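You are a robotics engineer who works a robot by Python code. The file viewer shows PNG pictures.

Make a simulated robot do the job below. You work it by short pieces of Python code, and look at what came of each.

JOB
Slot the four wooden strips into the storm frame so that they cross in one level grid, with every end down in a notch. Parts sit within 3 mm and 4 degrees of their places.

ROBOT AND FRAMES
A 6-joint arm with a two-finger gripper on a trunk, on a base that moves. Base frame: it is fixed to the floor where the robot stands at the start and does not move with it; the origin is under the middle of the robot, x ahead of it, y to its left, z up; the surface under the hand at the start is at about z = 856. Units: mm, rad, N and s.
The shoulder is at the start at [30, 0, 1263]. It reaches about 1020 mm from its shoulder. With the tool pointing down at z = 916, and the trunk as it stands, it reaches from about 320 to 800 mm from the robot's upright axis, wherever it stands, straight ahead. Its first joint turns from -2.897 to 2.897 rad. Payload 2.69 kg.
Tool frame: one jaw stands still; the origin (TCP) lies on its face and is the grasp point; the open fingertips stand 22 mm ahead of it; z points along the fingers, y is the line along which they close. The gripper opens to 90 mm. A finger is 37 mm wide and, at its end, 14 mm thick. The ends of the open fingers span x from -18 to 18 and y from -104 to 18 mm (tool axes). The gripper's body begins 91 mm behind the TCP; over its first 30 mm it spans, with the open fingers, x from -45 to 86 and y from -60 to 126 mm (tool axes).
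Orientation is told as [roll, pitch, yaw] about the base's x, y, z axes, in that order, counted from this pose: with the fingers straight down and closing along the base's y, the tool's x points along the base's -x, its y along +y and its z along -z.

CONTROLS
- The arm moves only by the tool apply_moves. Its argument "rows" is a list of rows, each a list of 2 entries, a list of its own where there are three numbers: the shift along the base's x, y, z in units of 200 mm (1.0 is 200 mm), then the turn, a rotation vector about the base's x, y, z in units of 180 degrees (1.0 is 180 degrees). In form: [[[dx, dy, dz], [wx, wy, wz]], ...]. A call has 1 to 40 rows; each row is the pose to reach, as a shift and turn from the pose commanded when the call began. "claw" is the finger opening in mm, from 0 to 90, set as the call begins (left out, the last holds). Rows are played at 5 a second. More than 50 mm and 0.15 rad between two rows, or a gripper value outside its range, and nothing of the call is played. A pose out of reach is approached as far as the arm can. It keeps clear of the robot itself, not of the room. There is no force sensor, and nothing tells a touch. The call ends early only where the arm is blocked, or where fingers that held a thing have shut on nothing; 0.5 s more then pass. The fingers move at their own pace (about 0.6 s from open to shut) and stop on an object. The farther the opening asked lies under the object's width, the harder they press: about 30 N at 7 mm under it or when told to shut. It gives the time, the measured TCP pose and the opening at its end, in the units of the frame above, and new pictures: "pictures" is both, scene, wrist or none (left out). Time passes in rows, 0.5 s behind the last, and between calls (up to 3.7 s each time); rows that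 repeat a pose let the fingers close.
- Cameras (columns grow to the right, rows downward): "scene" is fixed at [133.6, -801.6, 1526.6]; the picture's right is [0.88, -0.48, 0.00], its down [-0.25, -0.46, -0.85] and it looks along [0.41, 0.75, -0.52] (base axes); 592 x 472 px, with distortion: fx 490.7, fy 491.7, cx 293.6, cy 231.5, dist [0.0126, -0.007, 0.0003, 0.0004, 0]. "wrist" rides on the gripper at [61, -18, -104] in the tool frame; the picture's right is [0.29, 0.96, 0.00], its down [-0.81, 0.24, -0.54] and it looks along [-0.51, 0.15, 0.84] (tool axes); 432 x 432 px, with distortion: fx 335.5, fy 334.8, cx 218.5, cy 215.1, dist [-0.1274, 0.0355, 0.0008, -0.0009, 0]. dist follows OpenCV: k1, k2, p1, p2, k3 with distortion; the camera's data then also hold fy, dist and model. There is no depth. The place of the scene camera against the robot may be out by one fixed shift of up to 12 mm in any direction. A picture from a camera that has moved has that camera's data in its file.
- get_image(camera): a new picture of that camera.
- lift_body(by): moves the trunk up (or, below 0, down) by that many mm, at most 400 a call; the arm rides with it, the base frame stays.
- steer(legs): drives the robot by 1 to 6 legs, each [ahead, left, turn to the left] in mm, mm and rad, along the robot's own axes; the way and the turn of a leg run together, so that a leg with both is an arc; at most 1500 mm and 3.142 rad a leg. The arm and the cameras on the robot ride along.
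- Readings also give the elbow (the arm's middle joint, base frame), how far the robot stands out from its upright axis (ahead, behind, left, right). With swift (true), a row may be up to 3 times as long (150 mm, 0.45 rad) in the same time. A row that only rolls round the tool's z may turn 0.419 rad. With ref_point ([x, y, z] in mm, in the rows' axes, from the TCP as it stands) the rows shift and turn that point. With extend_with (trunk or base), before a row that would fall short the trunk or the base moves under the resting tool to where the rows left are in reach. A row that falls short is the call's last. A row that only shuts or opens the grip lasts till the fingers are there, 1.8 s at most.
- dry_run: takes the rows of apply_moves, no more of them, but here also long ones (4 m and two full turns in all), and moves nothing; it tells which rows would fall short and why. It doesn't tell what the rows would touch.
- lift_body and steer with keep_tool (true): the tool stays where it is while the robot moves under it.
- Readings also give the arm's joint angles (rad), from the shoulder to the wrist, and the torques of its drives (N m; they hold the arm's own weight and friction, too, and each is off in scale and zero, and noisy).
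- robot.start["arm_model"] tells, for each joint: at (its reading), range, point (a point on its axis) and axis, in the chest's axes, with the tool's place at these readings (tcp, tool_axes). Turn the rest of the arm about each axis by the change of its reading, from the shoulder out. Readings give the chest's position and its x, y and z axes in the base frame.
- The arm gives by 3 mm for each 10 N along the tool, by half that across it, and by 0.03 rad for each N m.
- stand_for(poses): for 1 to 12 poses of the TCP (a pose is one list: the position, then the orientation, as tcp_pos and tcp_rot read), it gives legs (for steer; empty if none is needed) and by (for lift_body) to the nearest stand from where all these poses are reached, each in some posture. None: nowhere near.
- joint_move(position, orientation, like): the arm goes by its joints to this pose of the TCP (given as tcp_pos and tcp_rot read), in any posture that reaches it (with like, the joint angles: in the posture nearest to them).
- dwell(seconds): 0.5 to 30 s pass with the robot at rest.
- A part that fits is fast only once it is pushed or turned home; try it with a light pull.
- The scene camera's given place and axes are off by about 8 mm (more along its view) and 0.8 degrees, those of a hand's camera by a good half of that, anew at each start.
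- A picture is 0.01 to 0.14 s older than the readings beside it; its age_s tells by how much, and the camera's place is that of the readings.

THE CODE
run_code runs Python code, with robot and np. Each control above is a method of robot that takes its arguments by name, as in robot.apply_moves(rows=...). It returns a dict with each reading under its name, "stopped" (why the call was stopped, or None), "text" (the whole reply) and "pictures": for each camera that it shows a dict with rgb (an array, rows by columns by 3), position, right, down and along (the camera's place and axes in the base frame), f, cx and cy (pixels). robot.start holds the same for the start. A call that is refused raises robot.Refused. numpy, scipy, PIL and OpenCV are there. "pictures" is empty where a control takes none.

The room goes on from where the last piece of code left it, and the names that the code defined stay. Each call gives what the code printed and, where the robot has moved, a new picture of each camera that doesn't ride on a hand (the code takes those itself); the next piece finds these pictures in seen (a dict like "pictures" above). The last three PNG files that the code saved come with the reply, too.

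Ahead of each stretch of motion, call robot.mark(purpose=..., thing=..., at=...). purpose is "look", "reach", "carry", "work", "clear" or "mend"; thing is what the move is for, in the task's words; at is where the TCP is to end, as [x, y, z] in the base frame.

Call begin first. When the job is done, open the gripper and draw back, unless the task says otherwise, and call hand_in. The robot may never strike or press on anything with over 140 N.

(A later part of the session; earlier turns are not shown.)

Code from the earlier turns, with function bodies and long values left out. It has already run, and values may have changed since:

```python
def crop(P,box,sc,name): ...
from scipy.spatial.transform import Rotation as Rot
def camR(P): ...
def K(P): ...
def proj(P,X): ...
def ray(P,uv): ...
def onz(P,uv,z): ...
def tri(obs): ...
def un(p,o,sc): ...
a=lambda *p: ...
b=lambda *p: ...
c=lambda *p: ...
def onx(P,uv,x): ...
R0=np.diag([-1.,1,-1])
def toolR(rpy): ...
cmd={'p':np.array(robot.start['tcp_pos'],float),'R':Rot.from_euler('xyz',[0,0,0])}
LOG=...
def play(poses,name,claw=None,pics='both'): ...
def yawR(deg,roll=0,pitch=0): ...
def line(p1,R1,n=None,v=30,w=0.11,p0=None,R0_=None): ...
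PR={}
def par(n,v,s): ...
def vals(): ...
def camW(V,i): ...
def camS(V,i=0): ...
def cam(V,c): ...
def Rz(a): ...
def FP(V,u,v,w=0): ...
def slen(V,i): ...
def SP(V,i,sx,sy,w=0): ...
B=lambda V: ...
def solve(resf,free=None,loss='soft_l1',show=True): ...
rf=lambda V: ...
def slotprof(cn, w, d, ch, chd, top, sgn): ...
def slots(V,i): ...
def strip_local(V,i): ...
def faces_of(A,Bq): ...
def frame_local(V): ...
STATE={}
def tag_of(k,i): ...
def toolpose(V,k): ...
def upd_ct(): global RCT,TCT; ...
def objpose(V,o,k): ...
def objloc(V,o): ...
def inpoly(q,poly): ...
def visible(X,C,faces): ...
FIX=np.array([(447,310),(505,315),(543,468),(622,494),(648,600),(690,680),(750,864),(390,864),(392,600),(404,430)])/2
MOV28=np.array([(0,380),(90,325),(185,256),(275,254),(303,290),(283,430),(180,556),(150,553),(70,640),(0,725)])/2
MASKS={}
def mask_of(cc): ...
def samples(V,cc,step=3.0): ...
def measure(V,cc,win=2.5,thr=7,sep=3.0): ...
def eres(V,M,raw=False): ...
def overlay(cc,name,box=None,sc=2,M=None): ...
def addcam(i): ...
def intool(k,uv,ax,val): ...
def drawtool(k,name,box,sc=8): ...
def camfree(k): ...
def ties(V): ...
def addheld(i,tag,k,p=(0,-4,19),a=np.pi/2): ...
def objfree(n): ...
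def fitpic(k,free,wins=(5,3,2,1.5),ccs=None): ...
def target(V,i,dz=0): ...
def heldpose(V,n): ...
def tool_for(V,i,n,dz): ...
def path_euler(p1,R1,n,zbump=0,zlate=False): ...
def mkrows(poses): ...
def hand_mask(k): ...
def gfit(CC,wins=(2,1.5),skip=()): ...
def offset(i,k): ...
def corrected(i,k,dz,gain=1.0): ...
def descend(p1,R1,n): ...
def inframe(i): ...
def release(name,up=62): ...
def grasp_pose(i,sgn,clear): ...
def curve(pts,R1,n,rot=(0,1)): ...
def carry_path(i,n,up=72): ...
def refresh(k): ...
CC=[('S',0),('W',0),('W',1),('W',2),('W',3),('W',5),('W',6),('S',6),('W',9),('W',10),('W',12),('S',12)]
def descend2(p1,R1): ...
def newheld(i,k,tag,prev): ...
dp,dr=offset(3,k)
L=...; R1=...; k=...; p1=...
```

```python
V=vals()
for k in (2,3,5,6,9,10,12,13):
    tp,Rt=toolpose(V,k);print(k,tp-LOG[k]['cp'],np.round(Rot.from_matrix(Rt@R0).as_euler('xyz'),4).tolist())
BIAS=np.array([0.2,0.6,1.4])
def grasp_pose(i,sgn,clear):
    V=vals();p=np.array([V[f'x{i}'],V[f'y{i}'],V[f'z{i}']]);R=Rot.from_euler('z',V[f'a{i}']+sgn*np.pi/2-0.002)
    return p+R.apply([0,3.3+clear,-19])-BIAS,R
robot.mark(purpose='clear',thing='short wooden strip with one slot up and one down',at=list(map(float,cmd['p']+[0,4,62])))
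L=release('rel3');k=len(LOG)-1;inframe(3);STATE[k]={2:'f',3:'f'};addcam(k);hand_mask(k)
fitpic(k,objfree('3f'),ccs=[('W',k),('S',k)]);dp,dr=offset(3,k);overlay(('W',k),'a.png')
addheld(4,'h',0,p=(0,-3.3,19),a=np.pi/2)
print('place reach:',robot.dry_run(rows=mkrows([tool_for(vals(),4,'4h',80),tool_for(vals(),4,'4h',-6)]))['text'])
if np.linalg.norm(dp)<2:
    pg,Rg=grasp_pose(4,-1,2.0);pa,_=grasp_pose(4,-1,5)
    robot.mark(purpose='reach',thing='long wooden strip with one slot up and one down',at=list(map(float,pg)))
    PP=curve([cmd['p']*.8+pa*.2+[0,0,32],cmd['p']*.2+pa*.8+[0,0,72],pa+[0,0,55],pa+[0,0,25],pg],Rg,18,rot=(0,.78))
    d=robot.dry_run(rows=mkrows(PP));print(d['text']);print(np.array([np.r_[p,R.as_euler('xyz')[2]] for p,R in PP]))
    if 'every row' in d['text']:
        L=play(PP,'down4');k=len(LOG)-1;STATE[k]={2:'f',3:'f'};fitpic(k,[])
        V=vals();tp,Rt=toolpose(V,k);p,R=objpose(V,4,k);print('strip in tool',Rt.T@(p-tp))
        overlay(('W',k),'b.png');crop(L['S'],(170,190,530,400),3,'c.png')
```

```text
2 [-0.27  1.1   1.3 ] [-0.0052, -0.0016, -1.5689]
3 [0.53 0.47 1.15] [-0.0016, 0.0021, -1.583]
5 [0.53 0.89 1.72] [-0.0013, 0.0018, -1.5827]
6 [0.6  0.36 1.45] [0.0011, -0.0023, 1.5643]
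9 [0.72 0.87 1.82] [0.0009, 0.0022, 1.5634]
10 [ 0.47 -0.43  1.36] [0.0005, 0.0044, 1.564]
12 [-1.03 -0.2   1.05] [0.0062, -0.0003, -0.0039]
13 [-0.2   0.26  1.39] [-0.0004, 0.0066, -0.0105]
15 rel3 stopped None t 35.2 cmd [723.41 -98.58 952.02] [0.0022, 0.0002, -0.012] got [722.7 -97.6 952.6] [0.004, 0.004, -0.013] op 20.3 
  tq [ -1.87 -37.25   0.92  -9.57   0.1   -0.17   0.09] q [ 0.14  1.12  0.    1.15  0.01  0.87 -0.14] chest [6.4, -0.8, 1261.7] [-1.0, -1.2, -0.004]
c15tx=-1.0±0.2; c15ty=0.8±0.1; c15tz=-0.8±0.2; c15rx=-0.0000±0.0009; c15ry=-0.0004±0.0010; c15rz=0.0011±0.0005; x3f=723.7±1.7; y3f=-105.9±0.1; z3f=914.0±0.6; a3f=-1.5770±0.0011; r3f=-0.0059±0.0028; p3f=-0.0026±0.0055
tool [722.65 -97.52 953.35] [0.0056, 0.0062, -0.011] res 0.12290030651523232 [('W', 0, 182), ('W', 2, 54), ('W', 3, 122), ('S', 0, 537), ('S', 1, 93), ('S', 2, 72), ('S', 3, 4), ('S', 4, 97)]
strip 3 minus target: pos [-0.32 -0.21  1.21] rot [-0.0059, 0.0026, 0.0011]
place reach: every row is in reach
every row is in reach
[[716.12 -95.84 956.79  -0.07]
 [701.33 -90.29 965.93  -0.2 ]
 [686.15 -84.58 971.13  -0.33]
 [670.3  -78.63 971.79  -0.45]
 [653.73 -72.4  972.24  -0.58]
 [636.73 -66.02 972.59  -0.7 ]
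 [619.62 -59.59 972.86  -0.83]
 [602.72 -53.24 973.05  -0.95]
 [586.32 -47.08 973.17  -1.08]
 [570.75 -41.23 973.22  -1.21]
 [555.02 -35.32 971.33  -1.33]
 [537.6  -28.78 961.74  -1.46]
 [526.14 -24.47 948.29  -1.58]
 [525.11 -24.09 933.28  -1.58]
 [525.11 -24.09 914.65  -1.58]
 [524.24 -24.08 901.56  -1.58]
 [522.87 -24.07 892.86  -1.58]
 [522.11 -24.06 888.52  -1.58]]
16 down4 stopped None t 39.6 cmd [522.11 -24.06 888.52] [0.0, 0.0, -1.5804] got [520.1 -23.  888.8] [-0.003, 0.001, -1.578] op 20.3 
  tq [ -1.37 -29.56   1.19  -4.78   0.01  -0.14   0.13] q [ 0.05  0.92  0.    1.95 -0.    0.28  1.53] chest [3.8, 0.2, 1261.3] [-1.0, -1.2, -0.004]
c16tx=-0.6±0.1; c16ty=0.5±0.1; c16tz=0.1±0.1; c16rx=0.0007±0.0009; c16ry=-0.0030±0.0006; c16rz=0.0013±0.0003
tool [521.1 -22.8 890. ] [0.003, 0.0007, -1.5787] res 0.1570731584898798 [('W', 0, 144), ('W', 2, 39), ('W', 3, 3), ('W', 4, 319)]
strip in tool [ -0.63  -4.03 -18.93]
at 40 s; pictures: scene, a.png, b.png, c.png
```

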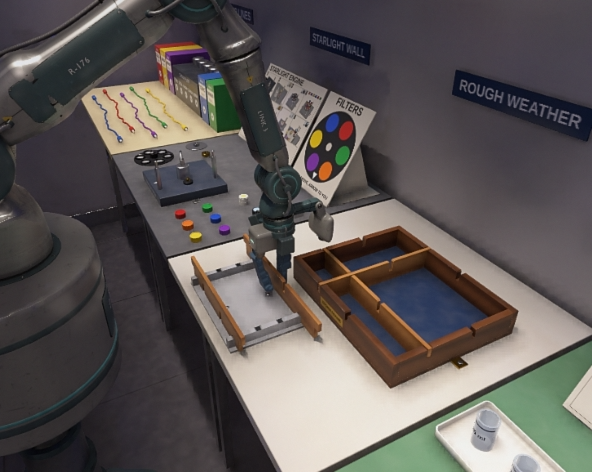

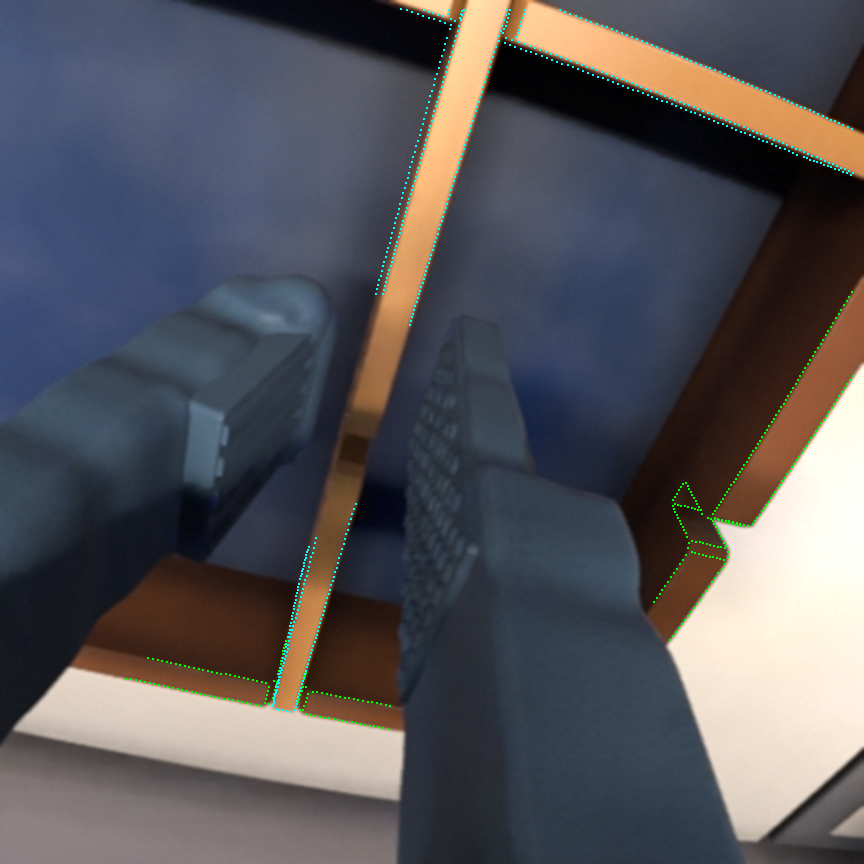

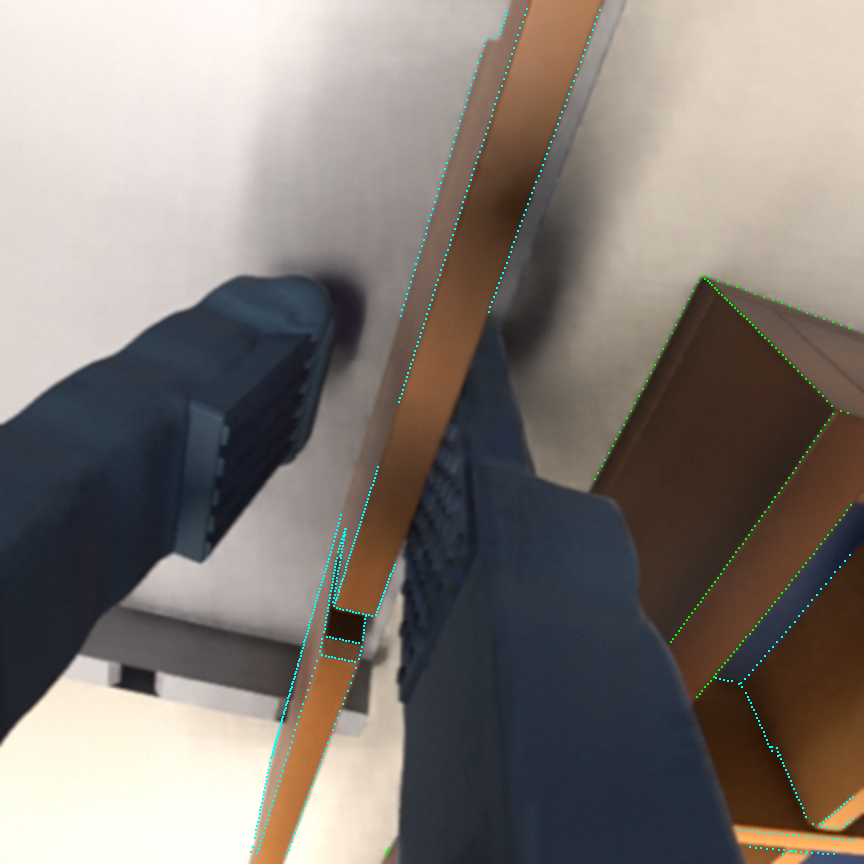

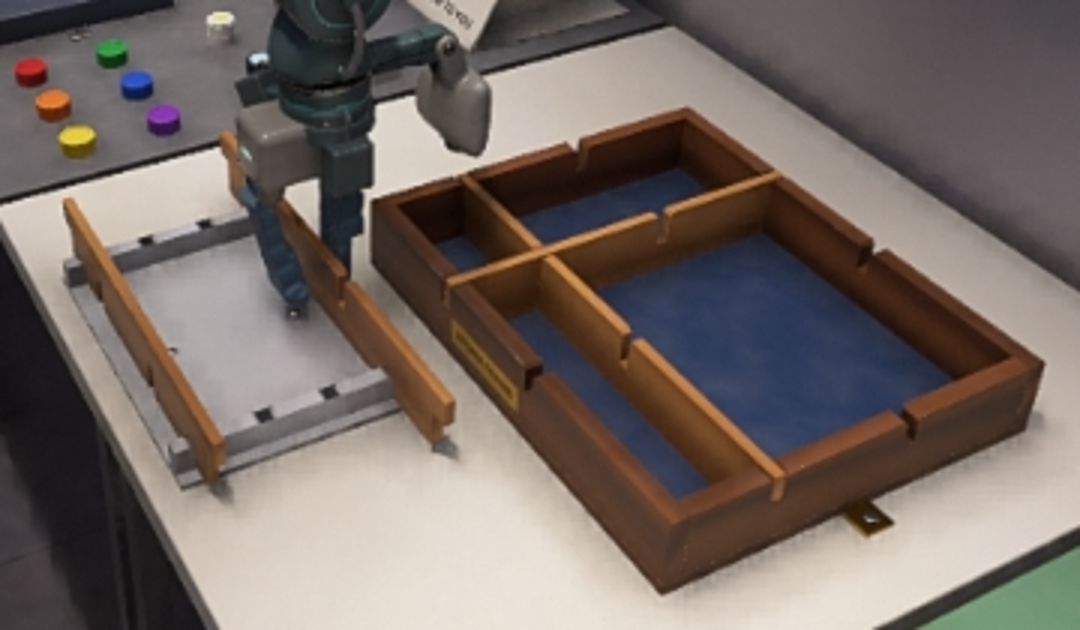

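```python
hand_mask(16);fitpic(16,objfree('3f'),wins=(2,1.5),ccs=[('W',16),('S',16),('W',15)]);offset(3,16)
L=play([(cmd['p']+[-0.4,0,0],cmd['R'])]*3,'grip4',claw=0);STATE[len(LOG)-1]={2:'f',3:'f'}
addheld(4,'h',0,p=(0.6,-3.3,19),a=np.pi/2)
if 5<L['op']<10:
    PP=carry_path(4,10);d=robot.dry_run(rows=mkrows(PP));print(d['text'],PP[-1][0],PP[-1][1].as_euler('xyz'))
    if 'every row' in d['text']:
        robot.mark(purpose='carry',thing='long wooden strip with one slot up and one down',at=list(map(float,PP[-1][0]-[0,0,60])))
        L=play(PP,'hover4');k=len(LOG)-1;STATE[k]={2:'f',3:'f',4:'h'};addcam(k);hand_mask(k)
        fitpic(k,objfree('4h'),wins=(6,4,2,1.5),ccs=[('W',k),('S',k)]);offset(4,k)
        overlay(('W',k),'b.png');overlay(('S',k),'c.png',(270,190,530,400),4)
```

```text
c16tx=-0.6±0.1; c16ty=0.4±0.1; c16tz=0.1±0.1; c16rx=0.0010±0.0009; c16ry=-0.0028±0.0006; c16rz=0.0014±0.0003; x3f=723.8±0.8; y3f=-105.8±0.0; z3f=913.3±0.2; a3f=-1.5775±0.0009; r3f=-0.0076±0.0023; p3f=0.0019±0.0025
tool [521.1  -22.81 890.01] [0.0027, 0.001, -1.5786] res 0.12499999999999648 [('W', 0, 143), ('W', 2, 39), ('W', 3, 23), ('W', 4, 319), ('S', 0, 581), ('S', 1, 94), ('S', 2, 67), ('S', 3, 17), ('S', 4, 58), ('W', 0, 182), ('W', 2, 54), ('W', 3, 120)]
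strip 3 minus target: pos [-0.24 -0.16  0.49] rot [-0.0076, -0.0019, 0.0007]
17 grip4 stopped None t 41.0 cmd [521.71 -24.06 888.52] [0.0, 0.0, -1.5804] got [520.  -23.1 888.6] [-0.004, 0.001, -1.578] op 7.9 
  tq [ -1.5  -29.36   0.67  -4.89  -0.42  -0.16   0.41] q [ 0.05  0.92  0.    1.95 -0.    0.28  1.53] chest [3.8, 0.2, 1261.3] [-1.0, -1.2, -0.004]
every row is in reach [ 761.85 -174.94  952.4 ] [ 0.    0.   -1.58]
18 hover4 stopped None t 44.7 cmd [ 761.85 -174.94  952.4 ] [0.0, 0.0, -1.5802] got [ 760.6 -175.6  952.1] [-0.004, 0.001, -1.578] op 7.9 
  tq [ -1.06 -39.45   0.84 -10.48   0.03  -0.2    0.06] q [0.24 1.28 0.   0.79 0.   1.07 1.34] chest [5.9, -1.2, 1262.3] [-1.0, -1.2, -0.004]
c18tx=-1.3±0.1; c18ty=0.8±0.1; c18tz=0.0±0.1; c18rx=0.0001±0.0007; c18ry=-0.0027±0.0007; c18rz=0.0036±0.0005; x4h=0.6±0.1; y4h=-3.3±0.0; z4h=19.0±0.1; a4h=1.5717±0.0004; r4h=0.0035±0.0013; p4h=0.0023±0.0022
tool [ 761.22 -174.79  953.07] [0.0008, 0.0011, -1.5756] res 0.1249999999999905 [('W', 0, 212), ('W', 2, 38), ('W', 3, 46), ('W', 4, 323), ('S', 0, 510), ('S', 1, 93), ('S', 2, 72), ('S', 3, 5), ('S', 4, 51)]
strip 4 minus target: pos [-0.81 -0.44 59.22] rot [0.0034, 0.0027, 0.0035]
at 45 s; pictures: scene, b.png, c.png
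```

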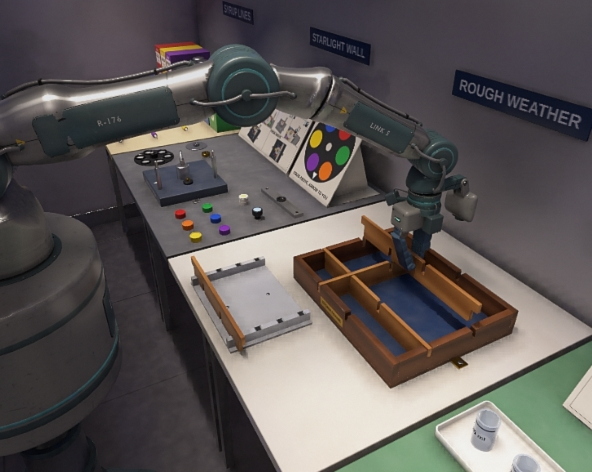

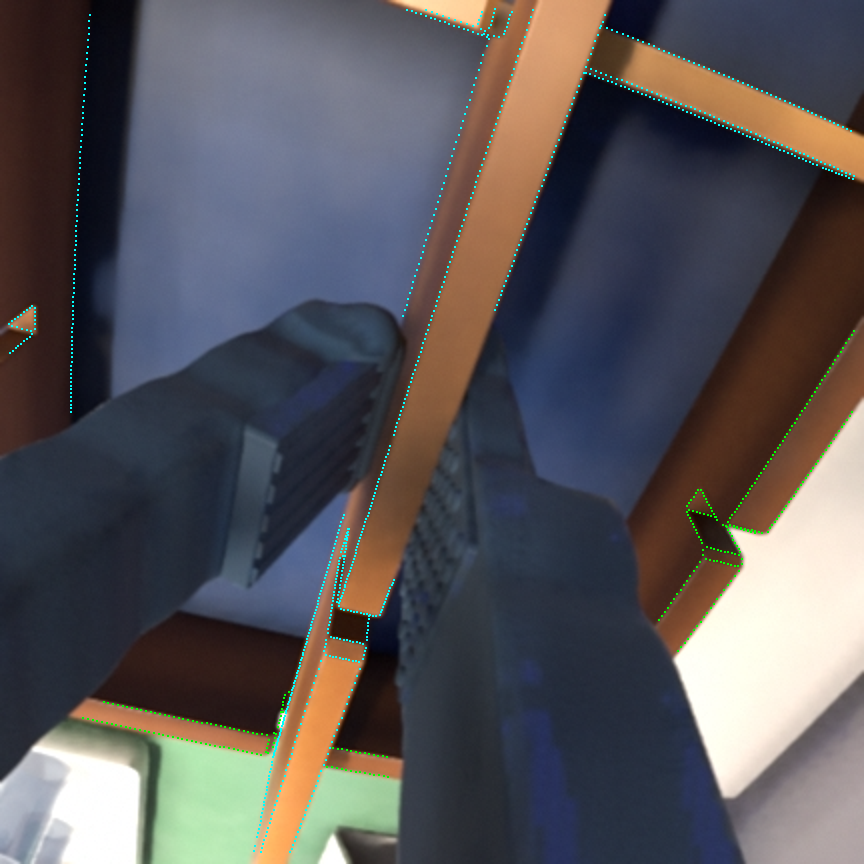

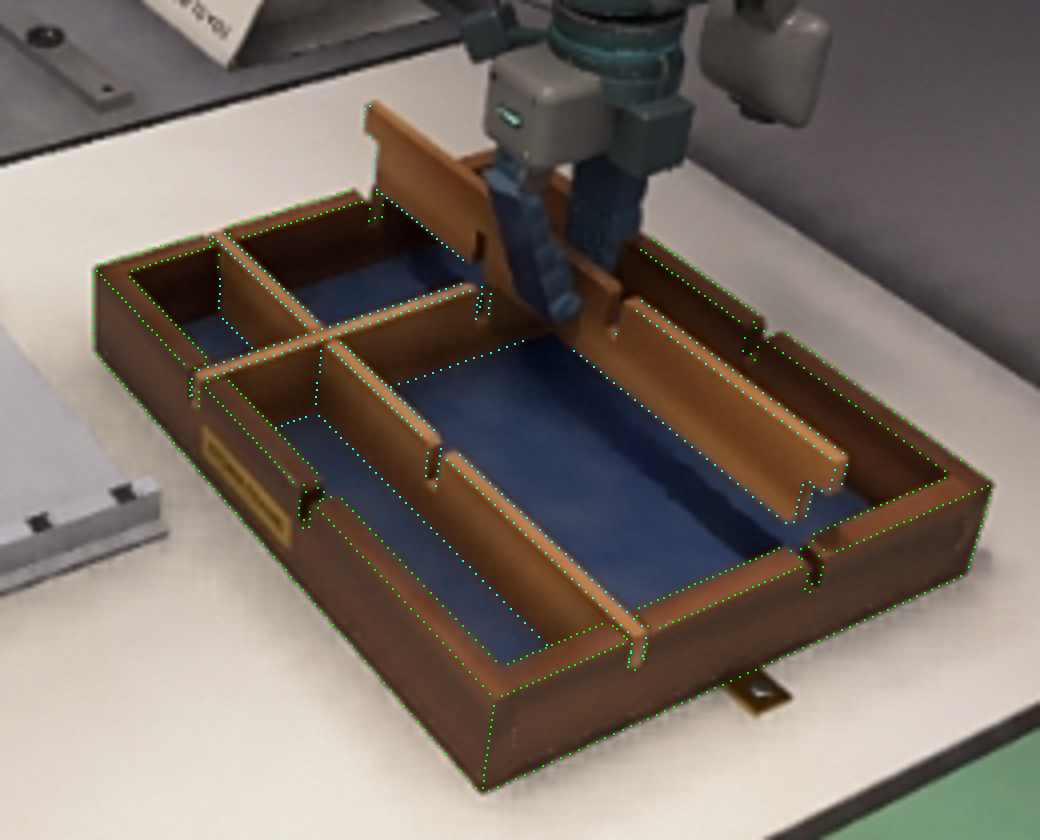

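```python
def corrected(i,k,dz,gain=1.0,rg=0.5):
    V=vals();tp,Rt=toolpose(V,k);pw,Rw=tool_for(V,i,f'{i}{tag_of(k,i)}',dz)
    dR=Rw*Rot.from_matrix(Rt@R0).inv();dp=pw-tp;dp[:2]*=gain
    return cmd['p']+dp,Rot.from_rotvec(dR.as_rotvec()*np.array([rg,rg,gain]))*cmd['R']
def insert(i,k):
    p1,R1=corrected(i,k,15,gain=0.8)
    d=robot.dry_run(rows=mkrows(descend2(p1,R1)+[(p1-[0,0,19],R1)]));print(d['text'])
    if 'every row' not in d['text']: return
    L=play(descend2(p1,R1),f'enter{i}');k=len(LOG)-1;newheld(i,k,'hb','h');addcam(k);hand_mask(k)
    fitpic(k,objfree(f'{i}hb'),ccs=[('W',k),('S',k)]);dp,dr=offset(i,k)
    if abs(dp[2]-15)<1.5 and np.abs(dp[:2]).max()<1.3 and np.abs(dr).max()<0.012:
        p1,R1=corrected(i,k,-2.0,gain=0.6,rg=0.4)
        L=play(descend(p1,R1,4),f'home{i}');k=len(LOG)-1;newheld(i,k,'hc','hb');addcam(k);hand_mask(k)
        fitpic(k,objfree(f'{i}hc'),ccs=[('W',k),('S',k)]);offset(i,k)
    overlay(('W',k),'b.png');crop(L['S'],(270,190,530,400),4,'c.png')
insert(4,18)
```

```text
every row is in reach
19 enter4 stopped None t 46.8 cmd [ 762.55 -174.65  908.19] [0.0014, -0.0017, -1.5829] got [ 761.  -176.1  910.8] [-0.002, 0.015, -1.58] op 7.9 
  tq [ -5.58 -37.1    0.75  -8.88   0.37  -0.01   0.13] q [0.24 1.36 0.   0.73 0.01 1.04 1.33] chest [5.5, -1.7, 1262.3] [-1.0, -1.2, -0.004]
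c19tx=-0.4±0.2; c19ty=0.6±0.1; c19tz=0.7±0.2; c19rx=-0.0023±0.0009; c19ry=0.0011±0.0009; c19rz=0.0012±0.0007; x4hb=1.2±0.1; y4hb=-3.3±0.0; z4hb=19.0±0.1; a4hb=1.5711±0.0005; r4hb=0.0040±0.0016; p4hb=0.0294±0.0024
tool [ 762.73 -175.22  911.22] [-0.0008, 0.013, -1.5781] res 0.12499999999999561 [('W', 0, 175), ('W', 3, 107), ('W', 4, 321), ('S', 0, 486), ('S', 1, 94), ('S', 2, 73), ('S', 3, 2), ('S', 4, 41)]
strip 4 minus target: pos [ 0.69 -1.73 17.42] rot [0.0424, 0.0045, 0.0004]
at 47 s; pictures: scene, b.png, c.png
```

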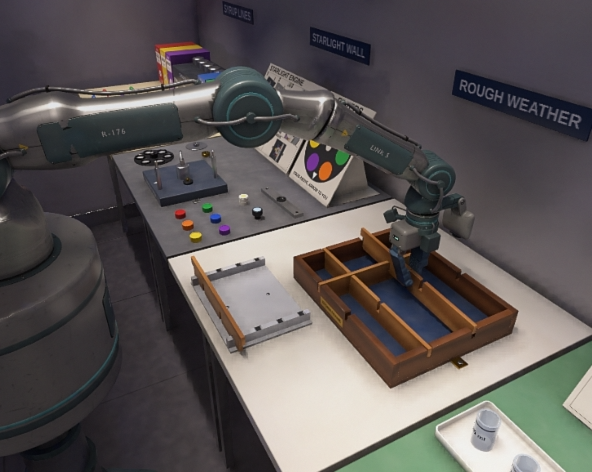

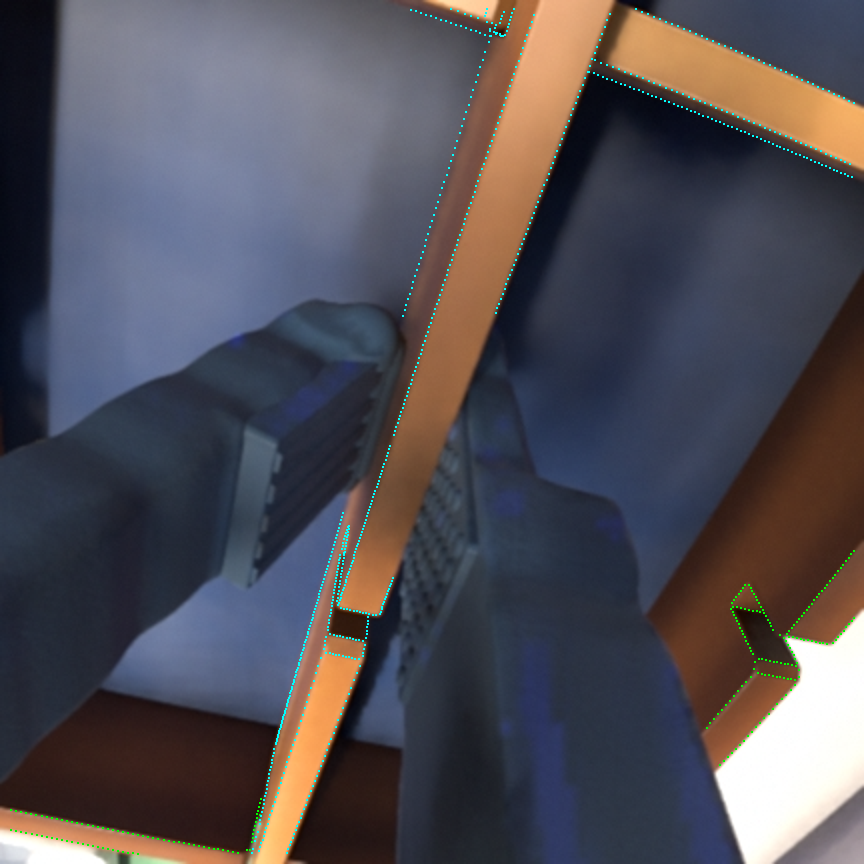

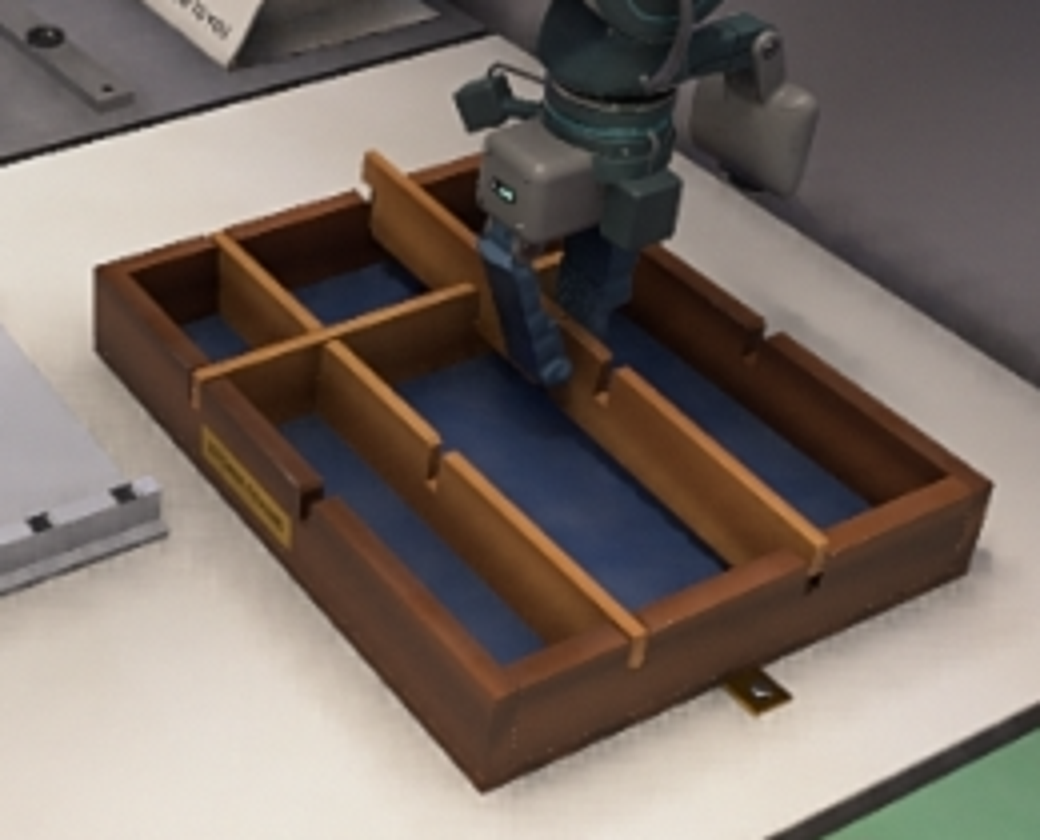

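```python
k=19
def avgpics(k,n=6):
    for cam_,key in (('wrist','W'),('scene','S')):
        ps=[robot.get_image(camera=cam_)['pictures'][cam_] for _ in range(n)]
        P=dict(ps[-1]);P['rgb']=np.mean([np.asarray(p['rgb'],float) for p in ps],0)
        if key=='W':print('cam moved',P['position']-LOG[k]['W']['position'],np.round(Rot.from_matrix(camR(P).T@camR(LOG[k]['W'])).as_rotvec(),4).tolist())
        LOG[k][key]=P
avgpics(k)
for q in 'xyzarp':PR[q+'3g']=list(PR[q+'3f'])
STATE[k][3]='g';hand_mask(k)
fitpic(k,objfree('4hb')+objfree('3g'),wins=(4,3,2,1.5),ccs=[('W',k),('S',k)]);offset(4,k);offset(3,k)
crop(LOG[k]['S'],(345,220,425,285),14,'a.png')
MASKS[('S',k)]=[];overlay(('S',k),'b.png',(345,220,425,285),14);hand_mask(k)
crop(LOG[k]['W'],(180,0,432,110),5,'c.png')
```

```text
cam moved [0. 0. 0.] [0.0, 0.0, 0.0]
c19tx=-0.5±0.3; c19ty=0.6±0.3; c19tz=1.0±0.3; c19rx=-0.0015±0.0011; c19ry=0.0011±0.0009; c19rz=0.0010±0.0012; x4hb=1.0±0.3; y4hb=-3.3±0.1; z4hb=19.2±0.3; a4hb=1.5712±0.0006; r4hb=0.0045±0.0019; p4hb=0.0290±0.0026; x3g=724.7±0.3; y3g=-105.6±0.3; z3g=912.9±1.0; a3g=-1.5788±0.0019; r3g=-0.0026±0.0022; p3g=0.0004±0.0097
tool [ 762.59 -175.06  911.41] [-0.0009, 0.0138, -1.5783] res 0.12499999999998626 [('W', 0, 175), ('W', 3, 108), ('W', 4, 319), ('S', 0, 486), ('S', 1, 93), ('S', 2, 72), ('S', 4, 42)]
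strip 4 minus target: pos [ 0.53 -1.39 17.75] rot [0.0428, 0.0051, 0.0003]
strip 3 minus target: pos [0.67 0.1  0.11] rot [-0.0026, -0.0004, -0.0006]
at 47 s; pictures: a.png, b.png, c.png
```

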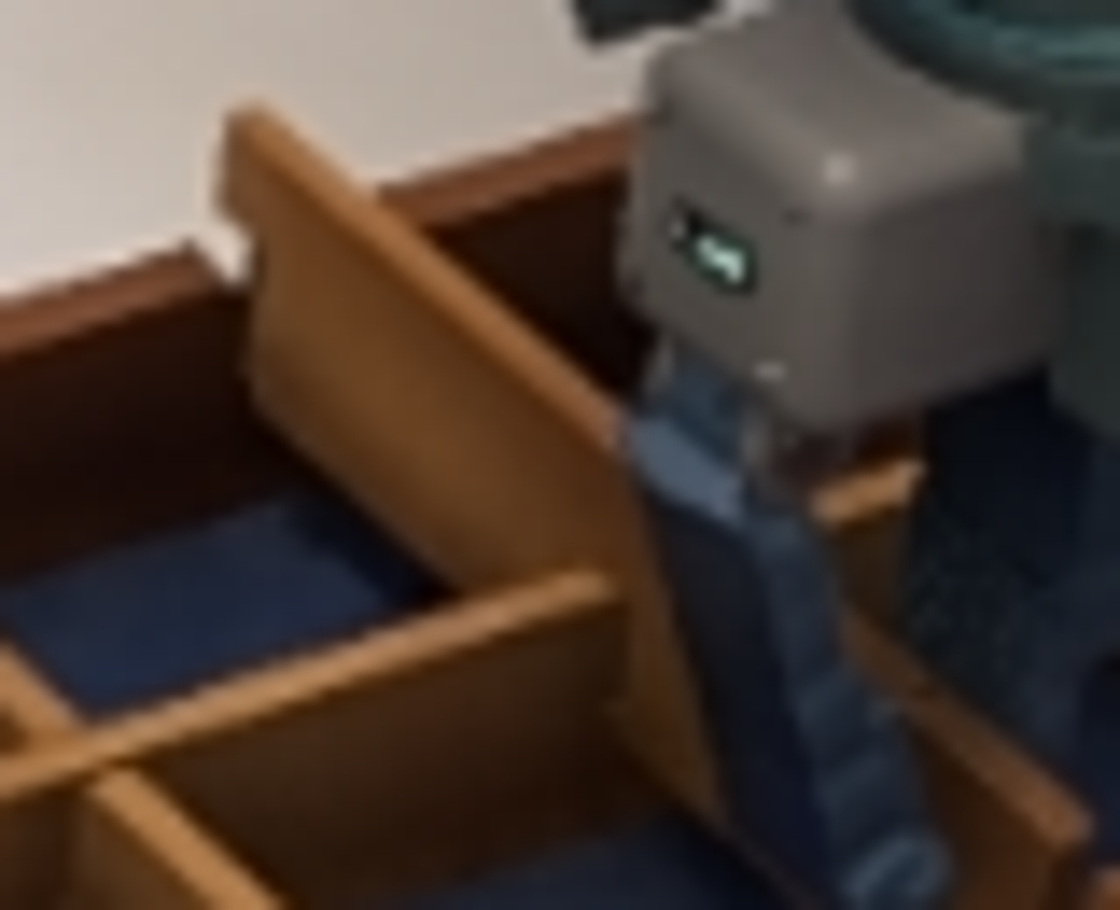

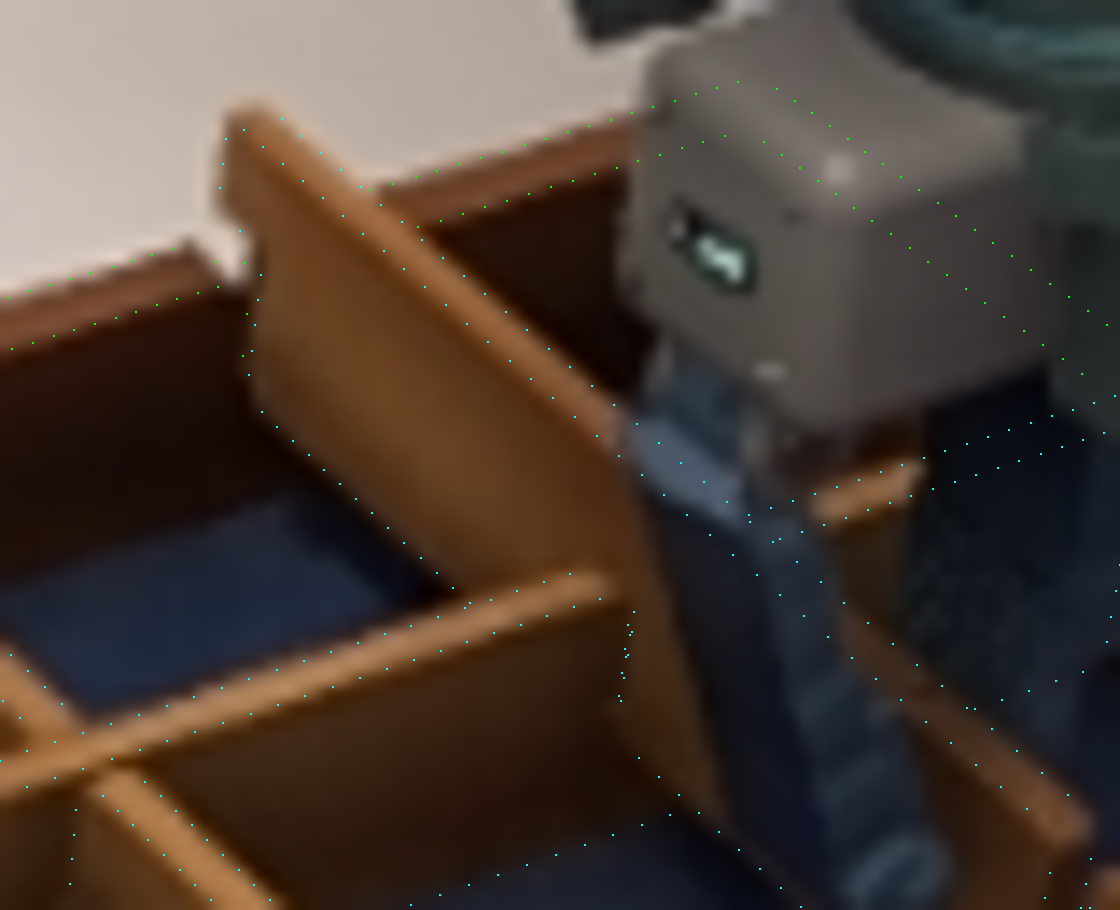

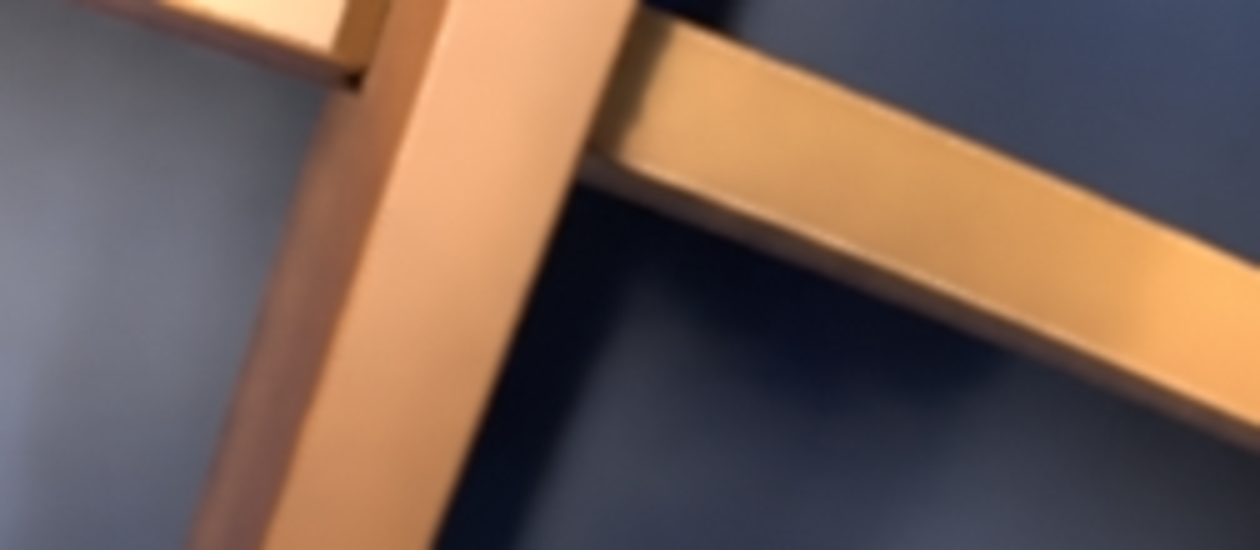

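```python
V=vals();tp,Rt=toolpose(V,18);bias=tp-LOG[18]['cp']
pw,Rw=tool_for(V,4,'4hb',22);p1=pw-bias+[-0.4,-0.5,0]
e=Rw.as_euler('xyz');e0=cmd['R'].as_euler('xyz');R1=Rot.from_euler('xyz',[e0[0],e[1],e0[2]]);print(p1,e.tolist())
robot.mark(purpose='mend',thing='long wooden strip with one slot up and one down',at=list(map(float,p1)))
L=play(line(p1,R1,n=3),'level4');k=len(LOG)-1;newheld(4,k,'hd','hb');addcam(k);hand_mask(k)
fitpic(k,objfree('4hd'),ccs=[('W',k),('S',k)]);dp,dr=offset(4,k)
overlay(('W',k),'b.png');overlay(('S',k),'c.png',(270,190,530,400),4)
```

```text
[ 762.39 -175.14  914.97] [0.004562365313140582, -0.028974857197316073, -1.5786793642618857]
20 level4 stopped None t 47.8 cmd [ 762.39 -175.14  914.97] [0.0014, -0.029, -1.5829] got [ 761.2 -175.1  916.2] [0.002, -0.03, -1.577] op 7.9 
  tq [ -1.49 -38.91   0.99 -10.15  -0.05  -0.29   0.07] q [ 0.23  1.34  0.    0.78 -0.03  1.01  1.37] chest [5.8, -1.0, 1262.3] [-1.0, -1.2, -0.004]
c20tx=0.9±0.1; c20ty=-0.2±0.1; c20tz=0.3±0.1; c20rx=0.0003±0.0007; c20ry=0.0006±0.0006; c20rz=0.0009±0.0005; x4hd=1.5±0.3; y4hd=-3.2±0.1; z4hd=19.0±0.3; a4hd=1.5715±0.0006; r4hd=0.0059±0.0018; p4hd=0.0399±0.0026
tool [ 762.28 -174.42  915.94] [0.0022, -0.0281, -1.5787] res 0.12499999999999561 [('W', 0, 215), ('W', 2, 18), ('W', 3, 71), ('W', 4, 317), ('S', 0, 490), ('S', 1, 94), ('S', 2, 73), ('S', 3, 1), ('S', 4, 34)]
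strip 4 minus target: pos [ 0.26 -0.49 22.14] rot [0.0118, 0.0036, 0.0002]
at 48 s; pictures: scene, b.png, c.png
```

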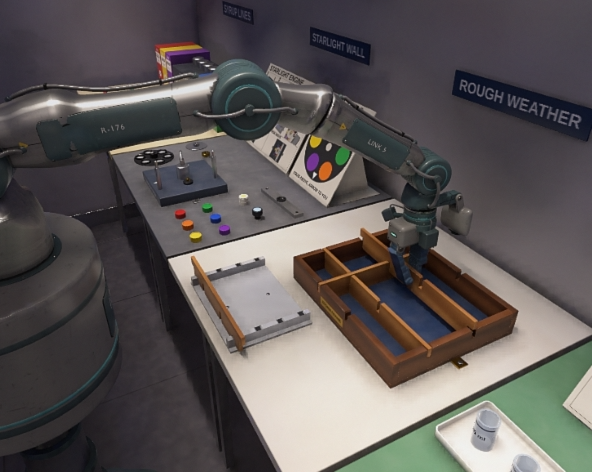

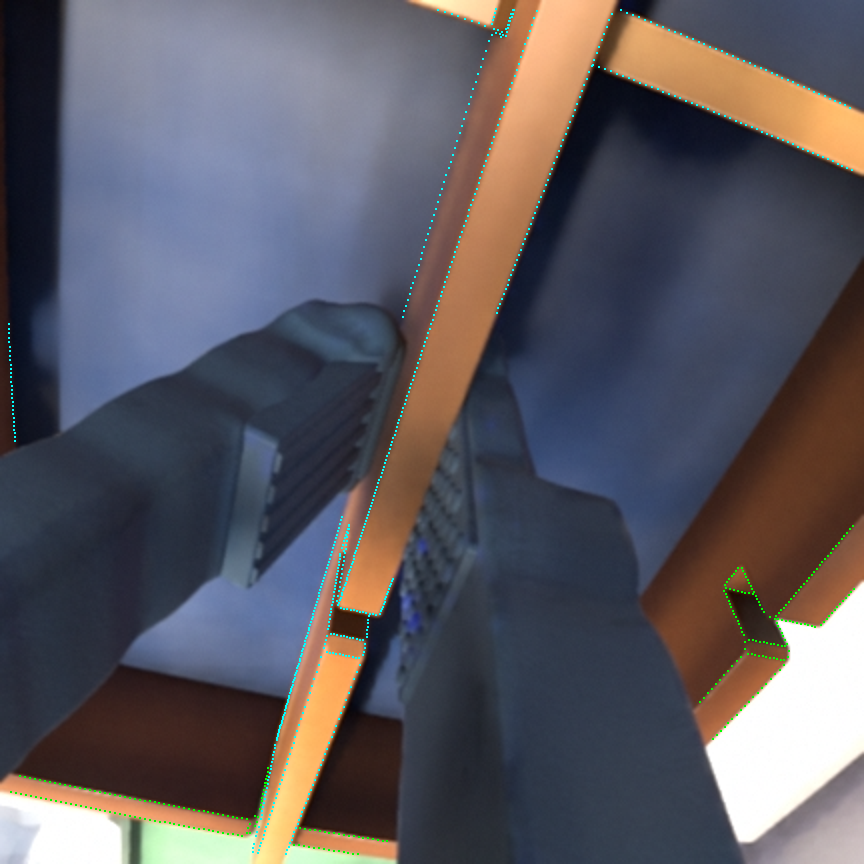

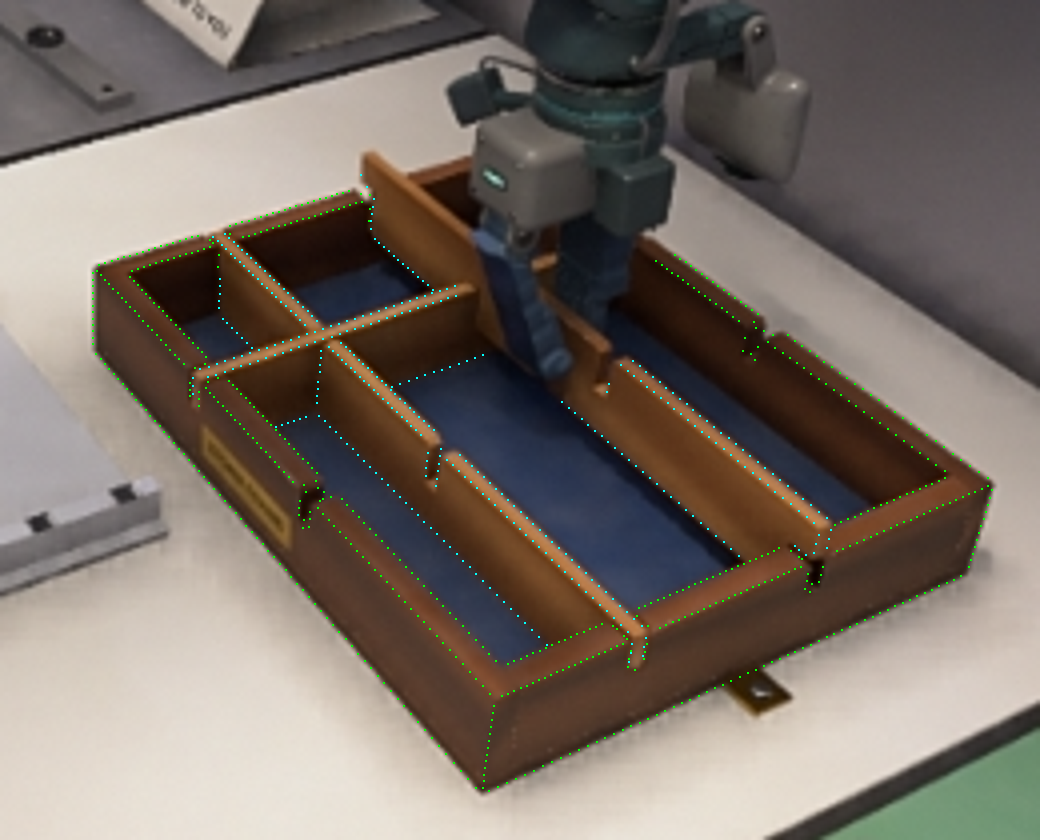

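```python
e0=cmd['R'].as_euler('xyz');R1=Rot.from_euler('xyz',[e0[0],e0[1]-0.012,e0[2]]);p0=cmd['p']+[-0.15,-0.15,0]
robot.mark(purpose='carry',thing='long wooden strip with one slot up and one down',at=list(map(float,p0-[0,0,24])))
L=play([(p0-[0,0,h],R1) for h in (1.5,4.5,8,11,14)],'enter4b');k=len(LOG)-1;newheld(4,k,'he','hd');addcam(k);hand_mask(k)
fitpic(k,objfree('4he'),ccs=[('W',k),('S',k)]);dp,dr=offset(4,k)
if abs(dp[2]-8)<1.5 and np.abs(dp[:2]).max()<1.3 and np.abs(dr).max()<0.012:
    p1,R1=corrected(4,k,-2.5,gain=0.5,rg=0.3)
    L=play(descend(p1,R1,3),'home4');k=len(LOG)-1;newheld(4,k,'hc','he');addcam(k);hand_mask(k)
    fitpic(k,objfree('4hc'),ccs=[('W',k),('S',k)]);offset(4,k)
overlay(('W',k),'b.png');crop(L['S'],(270,190,530,400),4,'c.png')
```

```text
21 enter4b stopped None t 49.2 cmd [ 762.24 -175.29  900.97] [0.0014, -0.041, -1.5829] got [ 761.3 -175.5  901.9] [0.005, -0.04, -1.58] op 7.9 
  tq [ -1.17 -39.94   0.97  -9.98  -0.07  -0.26   0.01] q [ 0.22  1.36  0.    0.77 -0.04  0.99  1.38] chest [5.9, -1.1, 1262.3] [-1.0, -1.2, -0.004]
c21tx=0.5±0.1; c21ty=-0.2±0.1; c21tz=0.4±0.2; c21rx=-0.0001±0.0009; c21ry=0.0006±0.0007; c21rz=0.0001±0.0004; x4he=0.9±0.3; y4he=-3.3±0.1; z4he=19.6±0.3; a4he=1.5709±0.0007; r4he=0.0049±0.0024; p4he=0.0403±0.0029
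tool [ 762.41 -174.43  902.09] [0.0046, -0.0406, -1.5804] res 0.12499999999999517 [('W', 0, 167), ('W', 3, 83), ('W', 4, 308), ('S', 0, 485), ('S', 1, 93), ('S', 2, 72), ('S', 4, 33)]
strip 4 minus target: pos [0.22 0.45 8.85] rot [-0.0002, 0.0003, -0.002]
22 home4 stopped None t 50.1 cmd [ 762.13 -175.51  889.62] [0.0015, -0.0409, -1.582] got [ 760.3 -175.6  892. ] [0.004, -0.042, -1.581] op 7.9 
  tq [ -0.9  -34.7    0.84  -8.58   0.17  -0.33   0.08] q [ 0.22  1.38  0.    0.75 -0.05  0.99  1.38] chest [5.2, 0.1, 1264.1] [-1.0, -1.2, -0.004]
c22tx=0.4±0.1; c22ty=0.7±0.1; c22tz=0.1±0.2; c22rx=-0.0015±0.0009; c22ry=0.0018±0.0007; c22rz=-0.0017±0.0003; x4hc=0.1±0.3; y4hc=-3.4±0.1; z4hc=20.0±0.3; a4hc=1.5706±0.0007; r4hc=0.0036±0.0022; p4hc=0.0349±0.0035
tool [ 762.21 -174.37  893.72] [0.0042, -0.0413, -1.58] res 0.12499999999999403 [('W', 0, 125), ('W', 3, 92), ('W', 4, 298), ('S', 0, 478), ('S', 1, 93), ('S', 2, 71), ('S', 4, 24)]
strip 4 minus target: pos [-0.    1.33  0.91] rot [-0.0064, -0.0006, -0.0019]
at 50 s; pictures: scene, b.png, c.png
```

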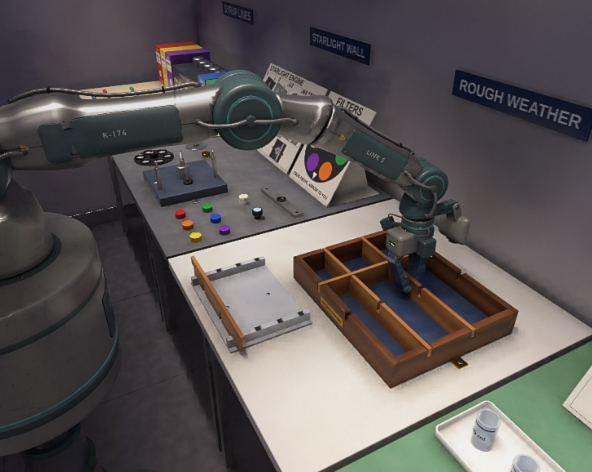

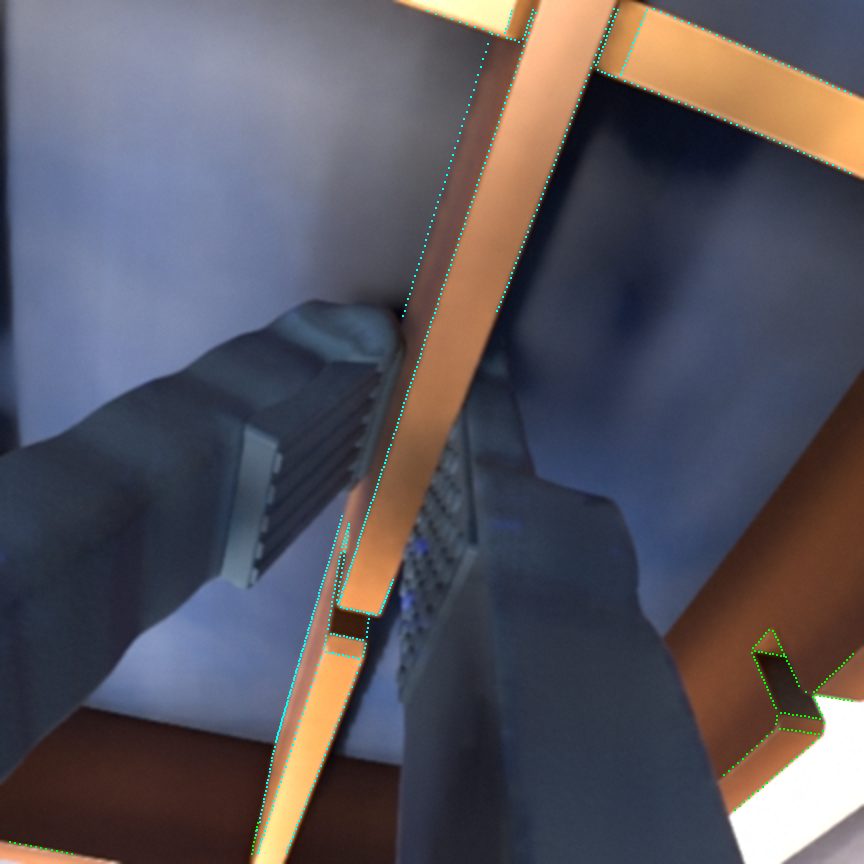

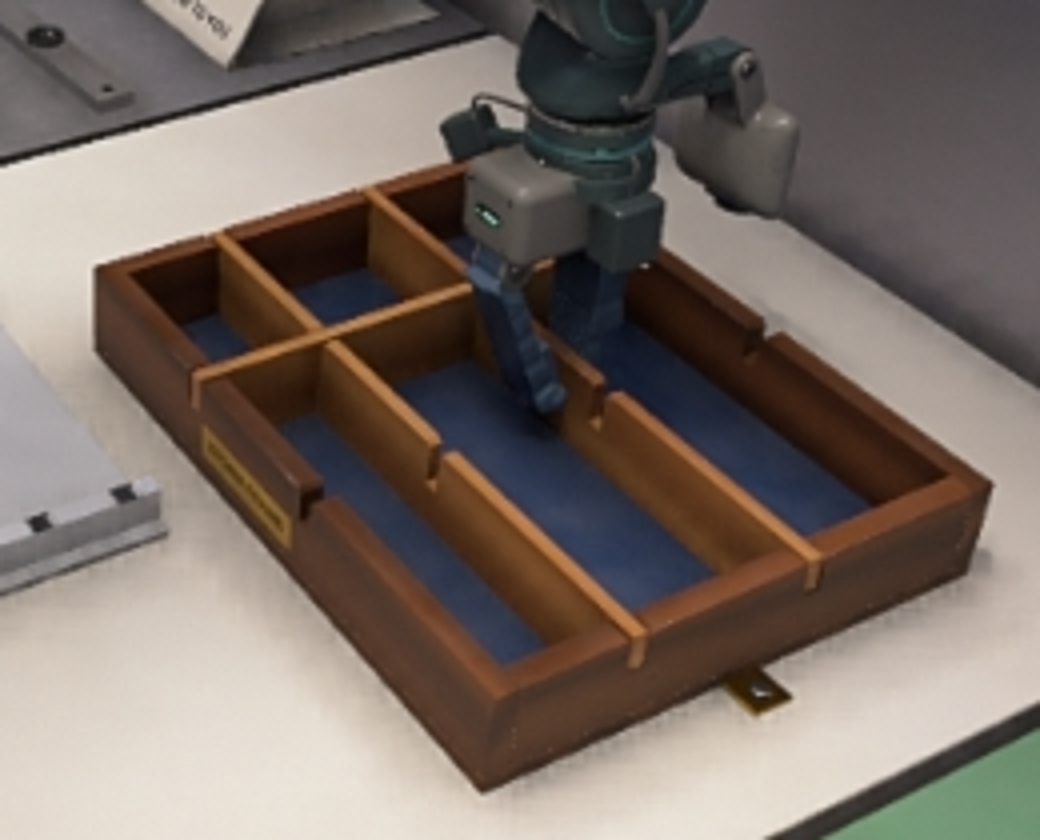

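```python
MOVC=np.array([(0,450),(175,367),(300,294),(385,298),(408,330),(385,420),(356,496),(250,592),(222,583),(110,688),(0,786)])/2
MOV20=np.array([(0,420),(120,345),(235,270),(315,270),(342,310),(315,450),(280,475),(205,568),(175,560),(90,640),(0,748)])/2
def mask_of(cc):
    if cc in MASKS: return MASKS[cc]
    if cc[0]=='S': return []
    op=LOG[cc[1]]['op']
    return [FIX]+([] if op>80 else [MOV28] if op>22 else [MOVC] if op<12 else [MOV20])
robot.mark(purpose='clear',thing='long wooden strip with one slot up and one down',at=list(map(float,cmd['p']+[4,0,62])))
L=release('rel4');k=len(LOG)-1;inframe(4);STATE[k]={2:'f',3:'g',4:'f'};addcam(k);hand_mask(k)
fitpic(k,objfree('4f'),ccs=[('W',k),('S',k)]);dp,dr=offset(4,k);overlay(('W',k),'a.png')
if np.linalg.norm(dp)<2:
    pg,Rg=grasp_pose(1,-1,2.5);pa,_=grasp_pose(1,-1,6);pg=pg+[0,8,0];pa=pa+[0,8,0]
    robot.mark(purpose='reach',thing='short wooden strip with both slots down',at=list(map(float,pg)))
    PP=curve([cmd['p']*.8+pa*.2+[0,0,32],cmd['p']*.15+pa*.85+[0,0,76],pa+[0,0,55],pa+[0,0,25],pg],Rg,18,rot=(0,.6))
    d=robot.dry_run(rows=mkrows(PP));print(d['text']);print(np.array([np.r_[p,R.as_euler('xyz')[2]] for p,R in PP])[-7:])
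```

```text
23 rel4 stopped None t 52.2 cmd [ 766.13 -175.55  951.63] [0.0015, -0.0409, -1.582] got [ 765.4 -175.1  952.2] [0.004, -0.04, -1.578] op 20.2 
  tq [ -1.2  -38.71   1.01  -9.85  -0.05  -0.07   0.02] q [ 0.22  1.28  0.    0.79 -0.04  1.05  1.38] chest [5.9, -1.8, 1261.8] [-1.0, -1.2, -0.004]
c23tx=1.0±0.1; c23ty=1.0±0.1; c23tz=-1.0±0.1; c23rx=-0.0006±0.0006; c23ry=0.0037±0.0006; c23rz=-0.0018±0.0004; x4f=758.8±0.1; y4f=-174.2±0.3; z4f=913.6±0.4; a4f=-0.0092±0.0008; r4f=0.0132±0.0026; p4f=0.0008±0.0021
tool [ 766.42 -173.65  952.94] [0.0005, -0.0398, -1.5808] res 0.12499999999999409 [('W', 0, 239), ('W', 2, 54), ('W', 3, 104), ('W', 4, 230), ('S', 0, 519), ('S', 1, 92), ('S', 2, 73), ('S', 3, 3), ('S', 4, 30)]
strip 4 minus target: pos [0.05 0.76 0.85] rot [0.0009, 0.0132, -0.0018]
every row is in reach
[[449.16 -42.72 973.99  -1.58]
 [420.21 -30.59 970.64  -1.58]
 [390.44 -18.11 956.07  -1.58]
 [382.53 -14.8  934.9   -1.58]
 [382.47 -14.8  910.82  -1.58]
 [380.53 -14.78 895.94  -1.58]
 [379.03 -14.76 888.53  -1.58]]
at 52 s; pictures: scene, a.png
```

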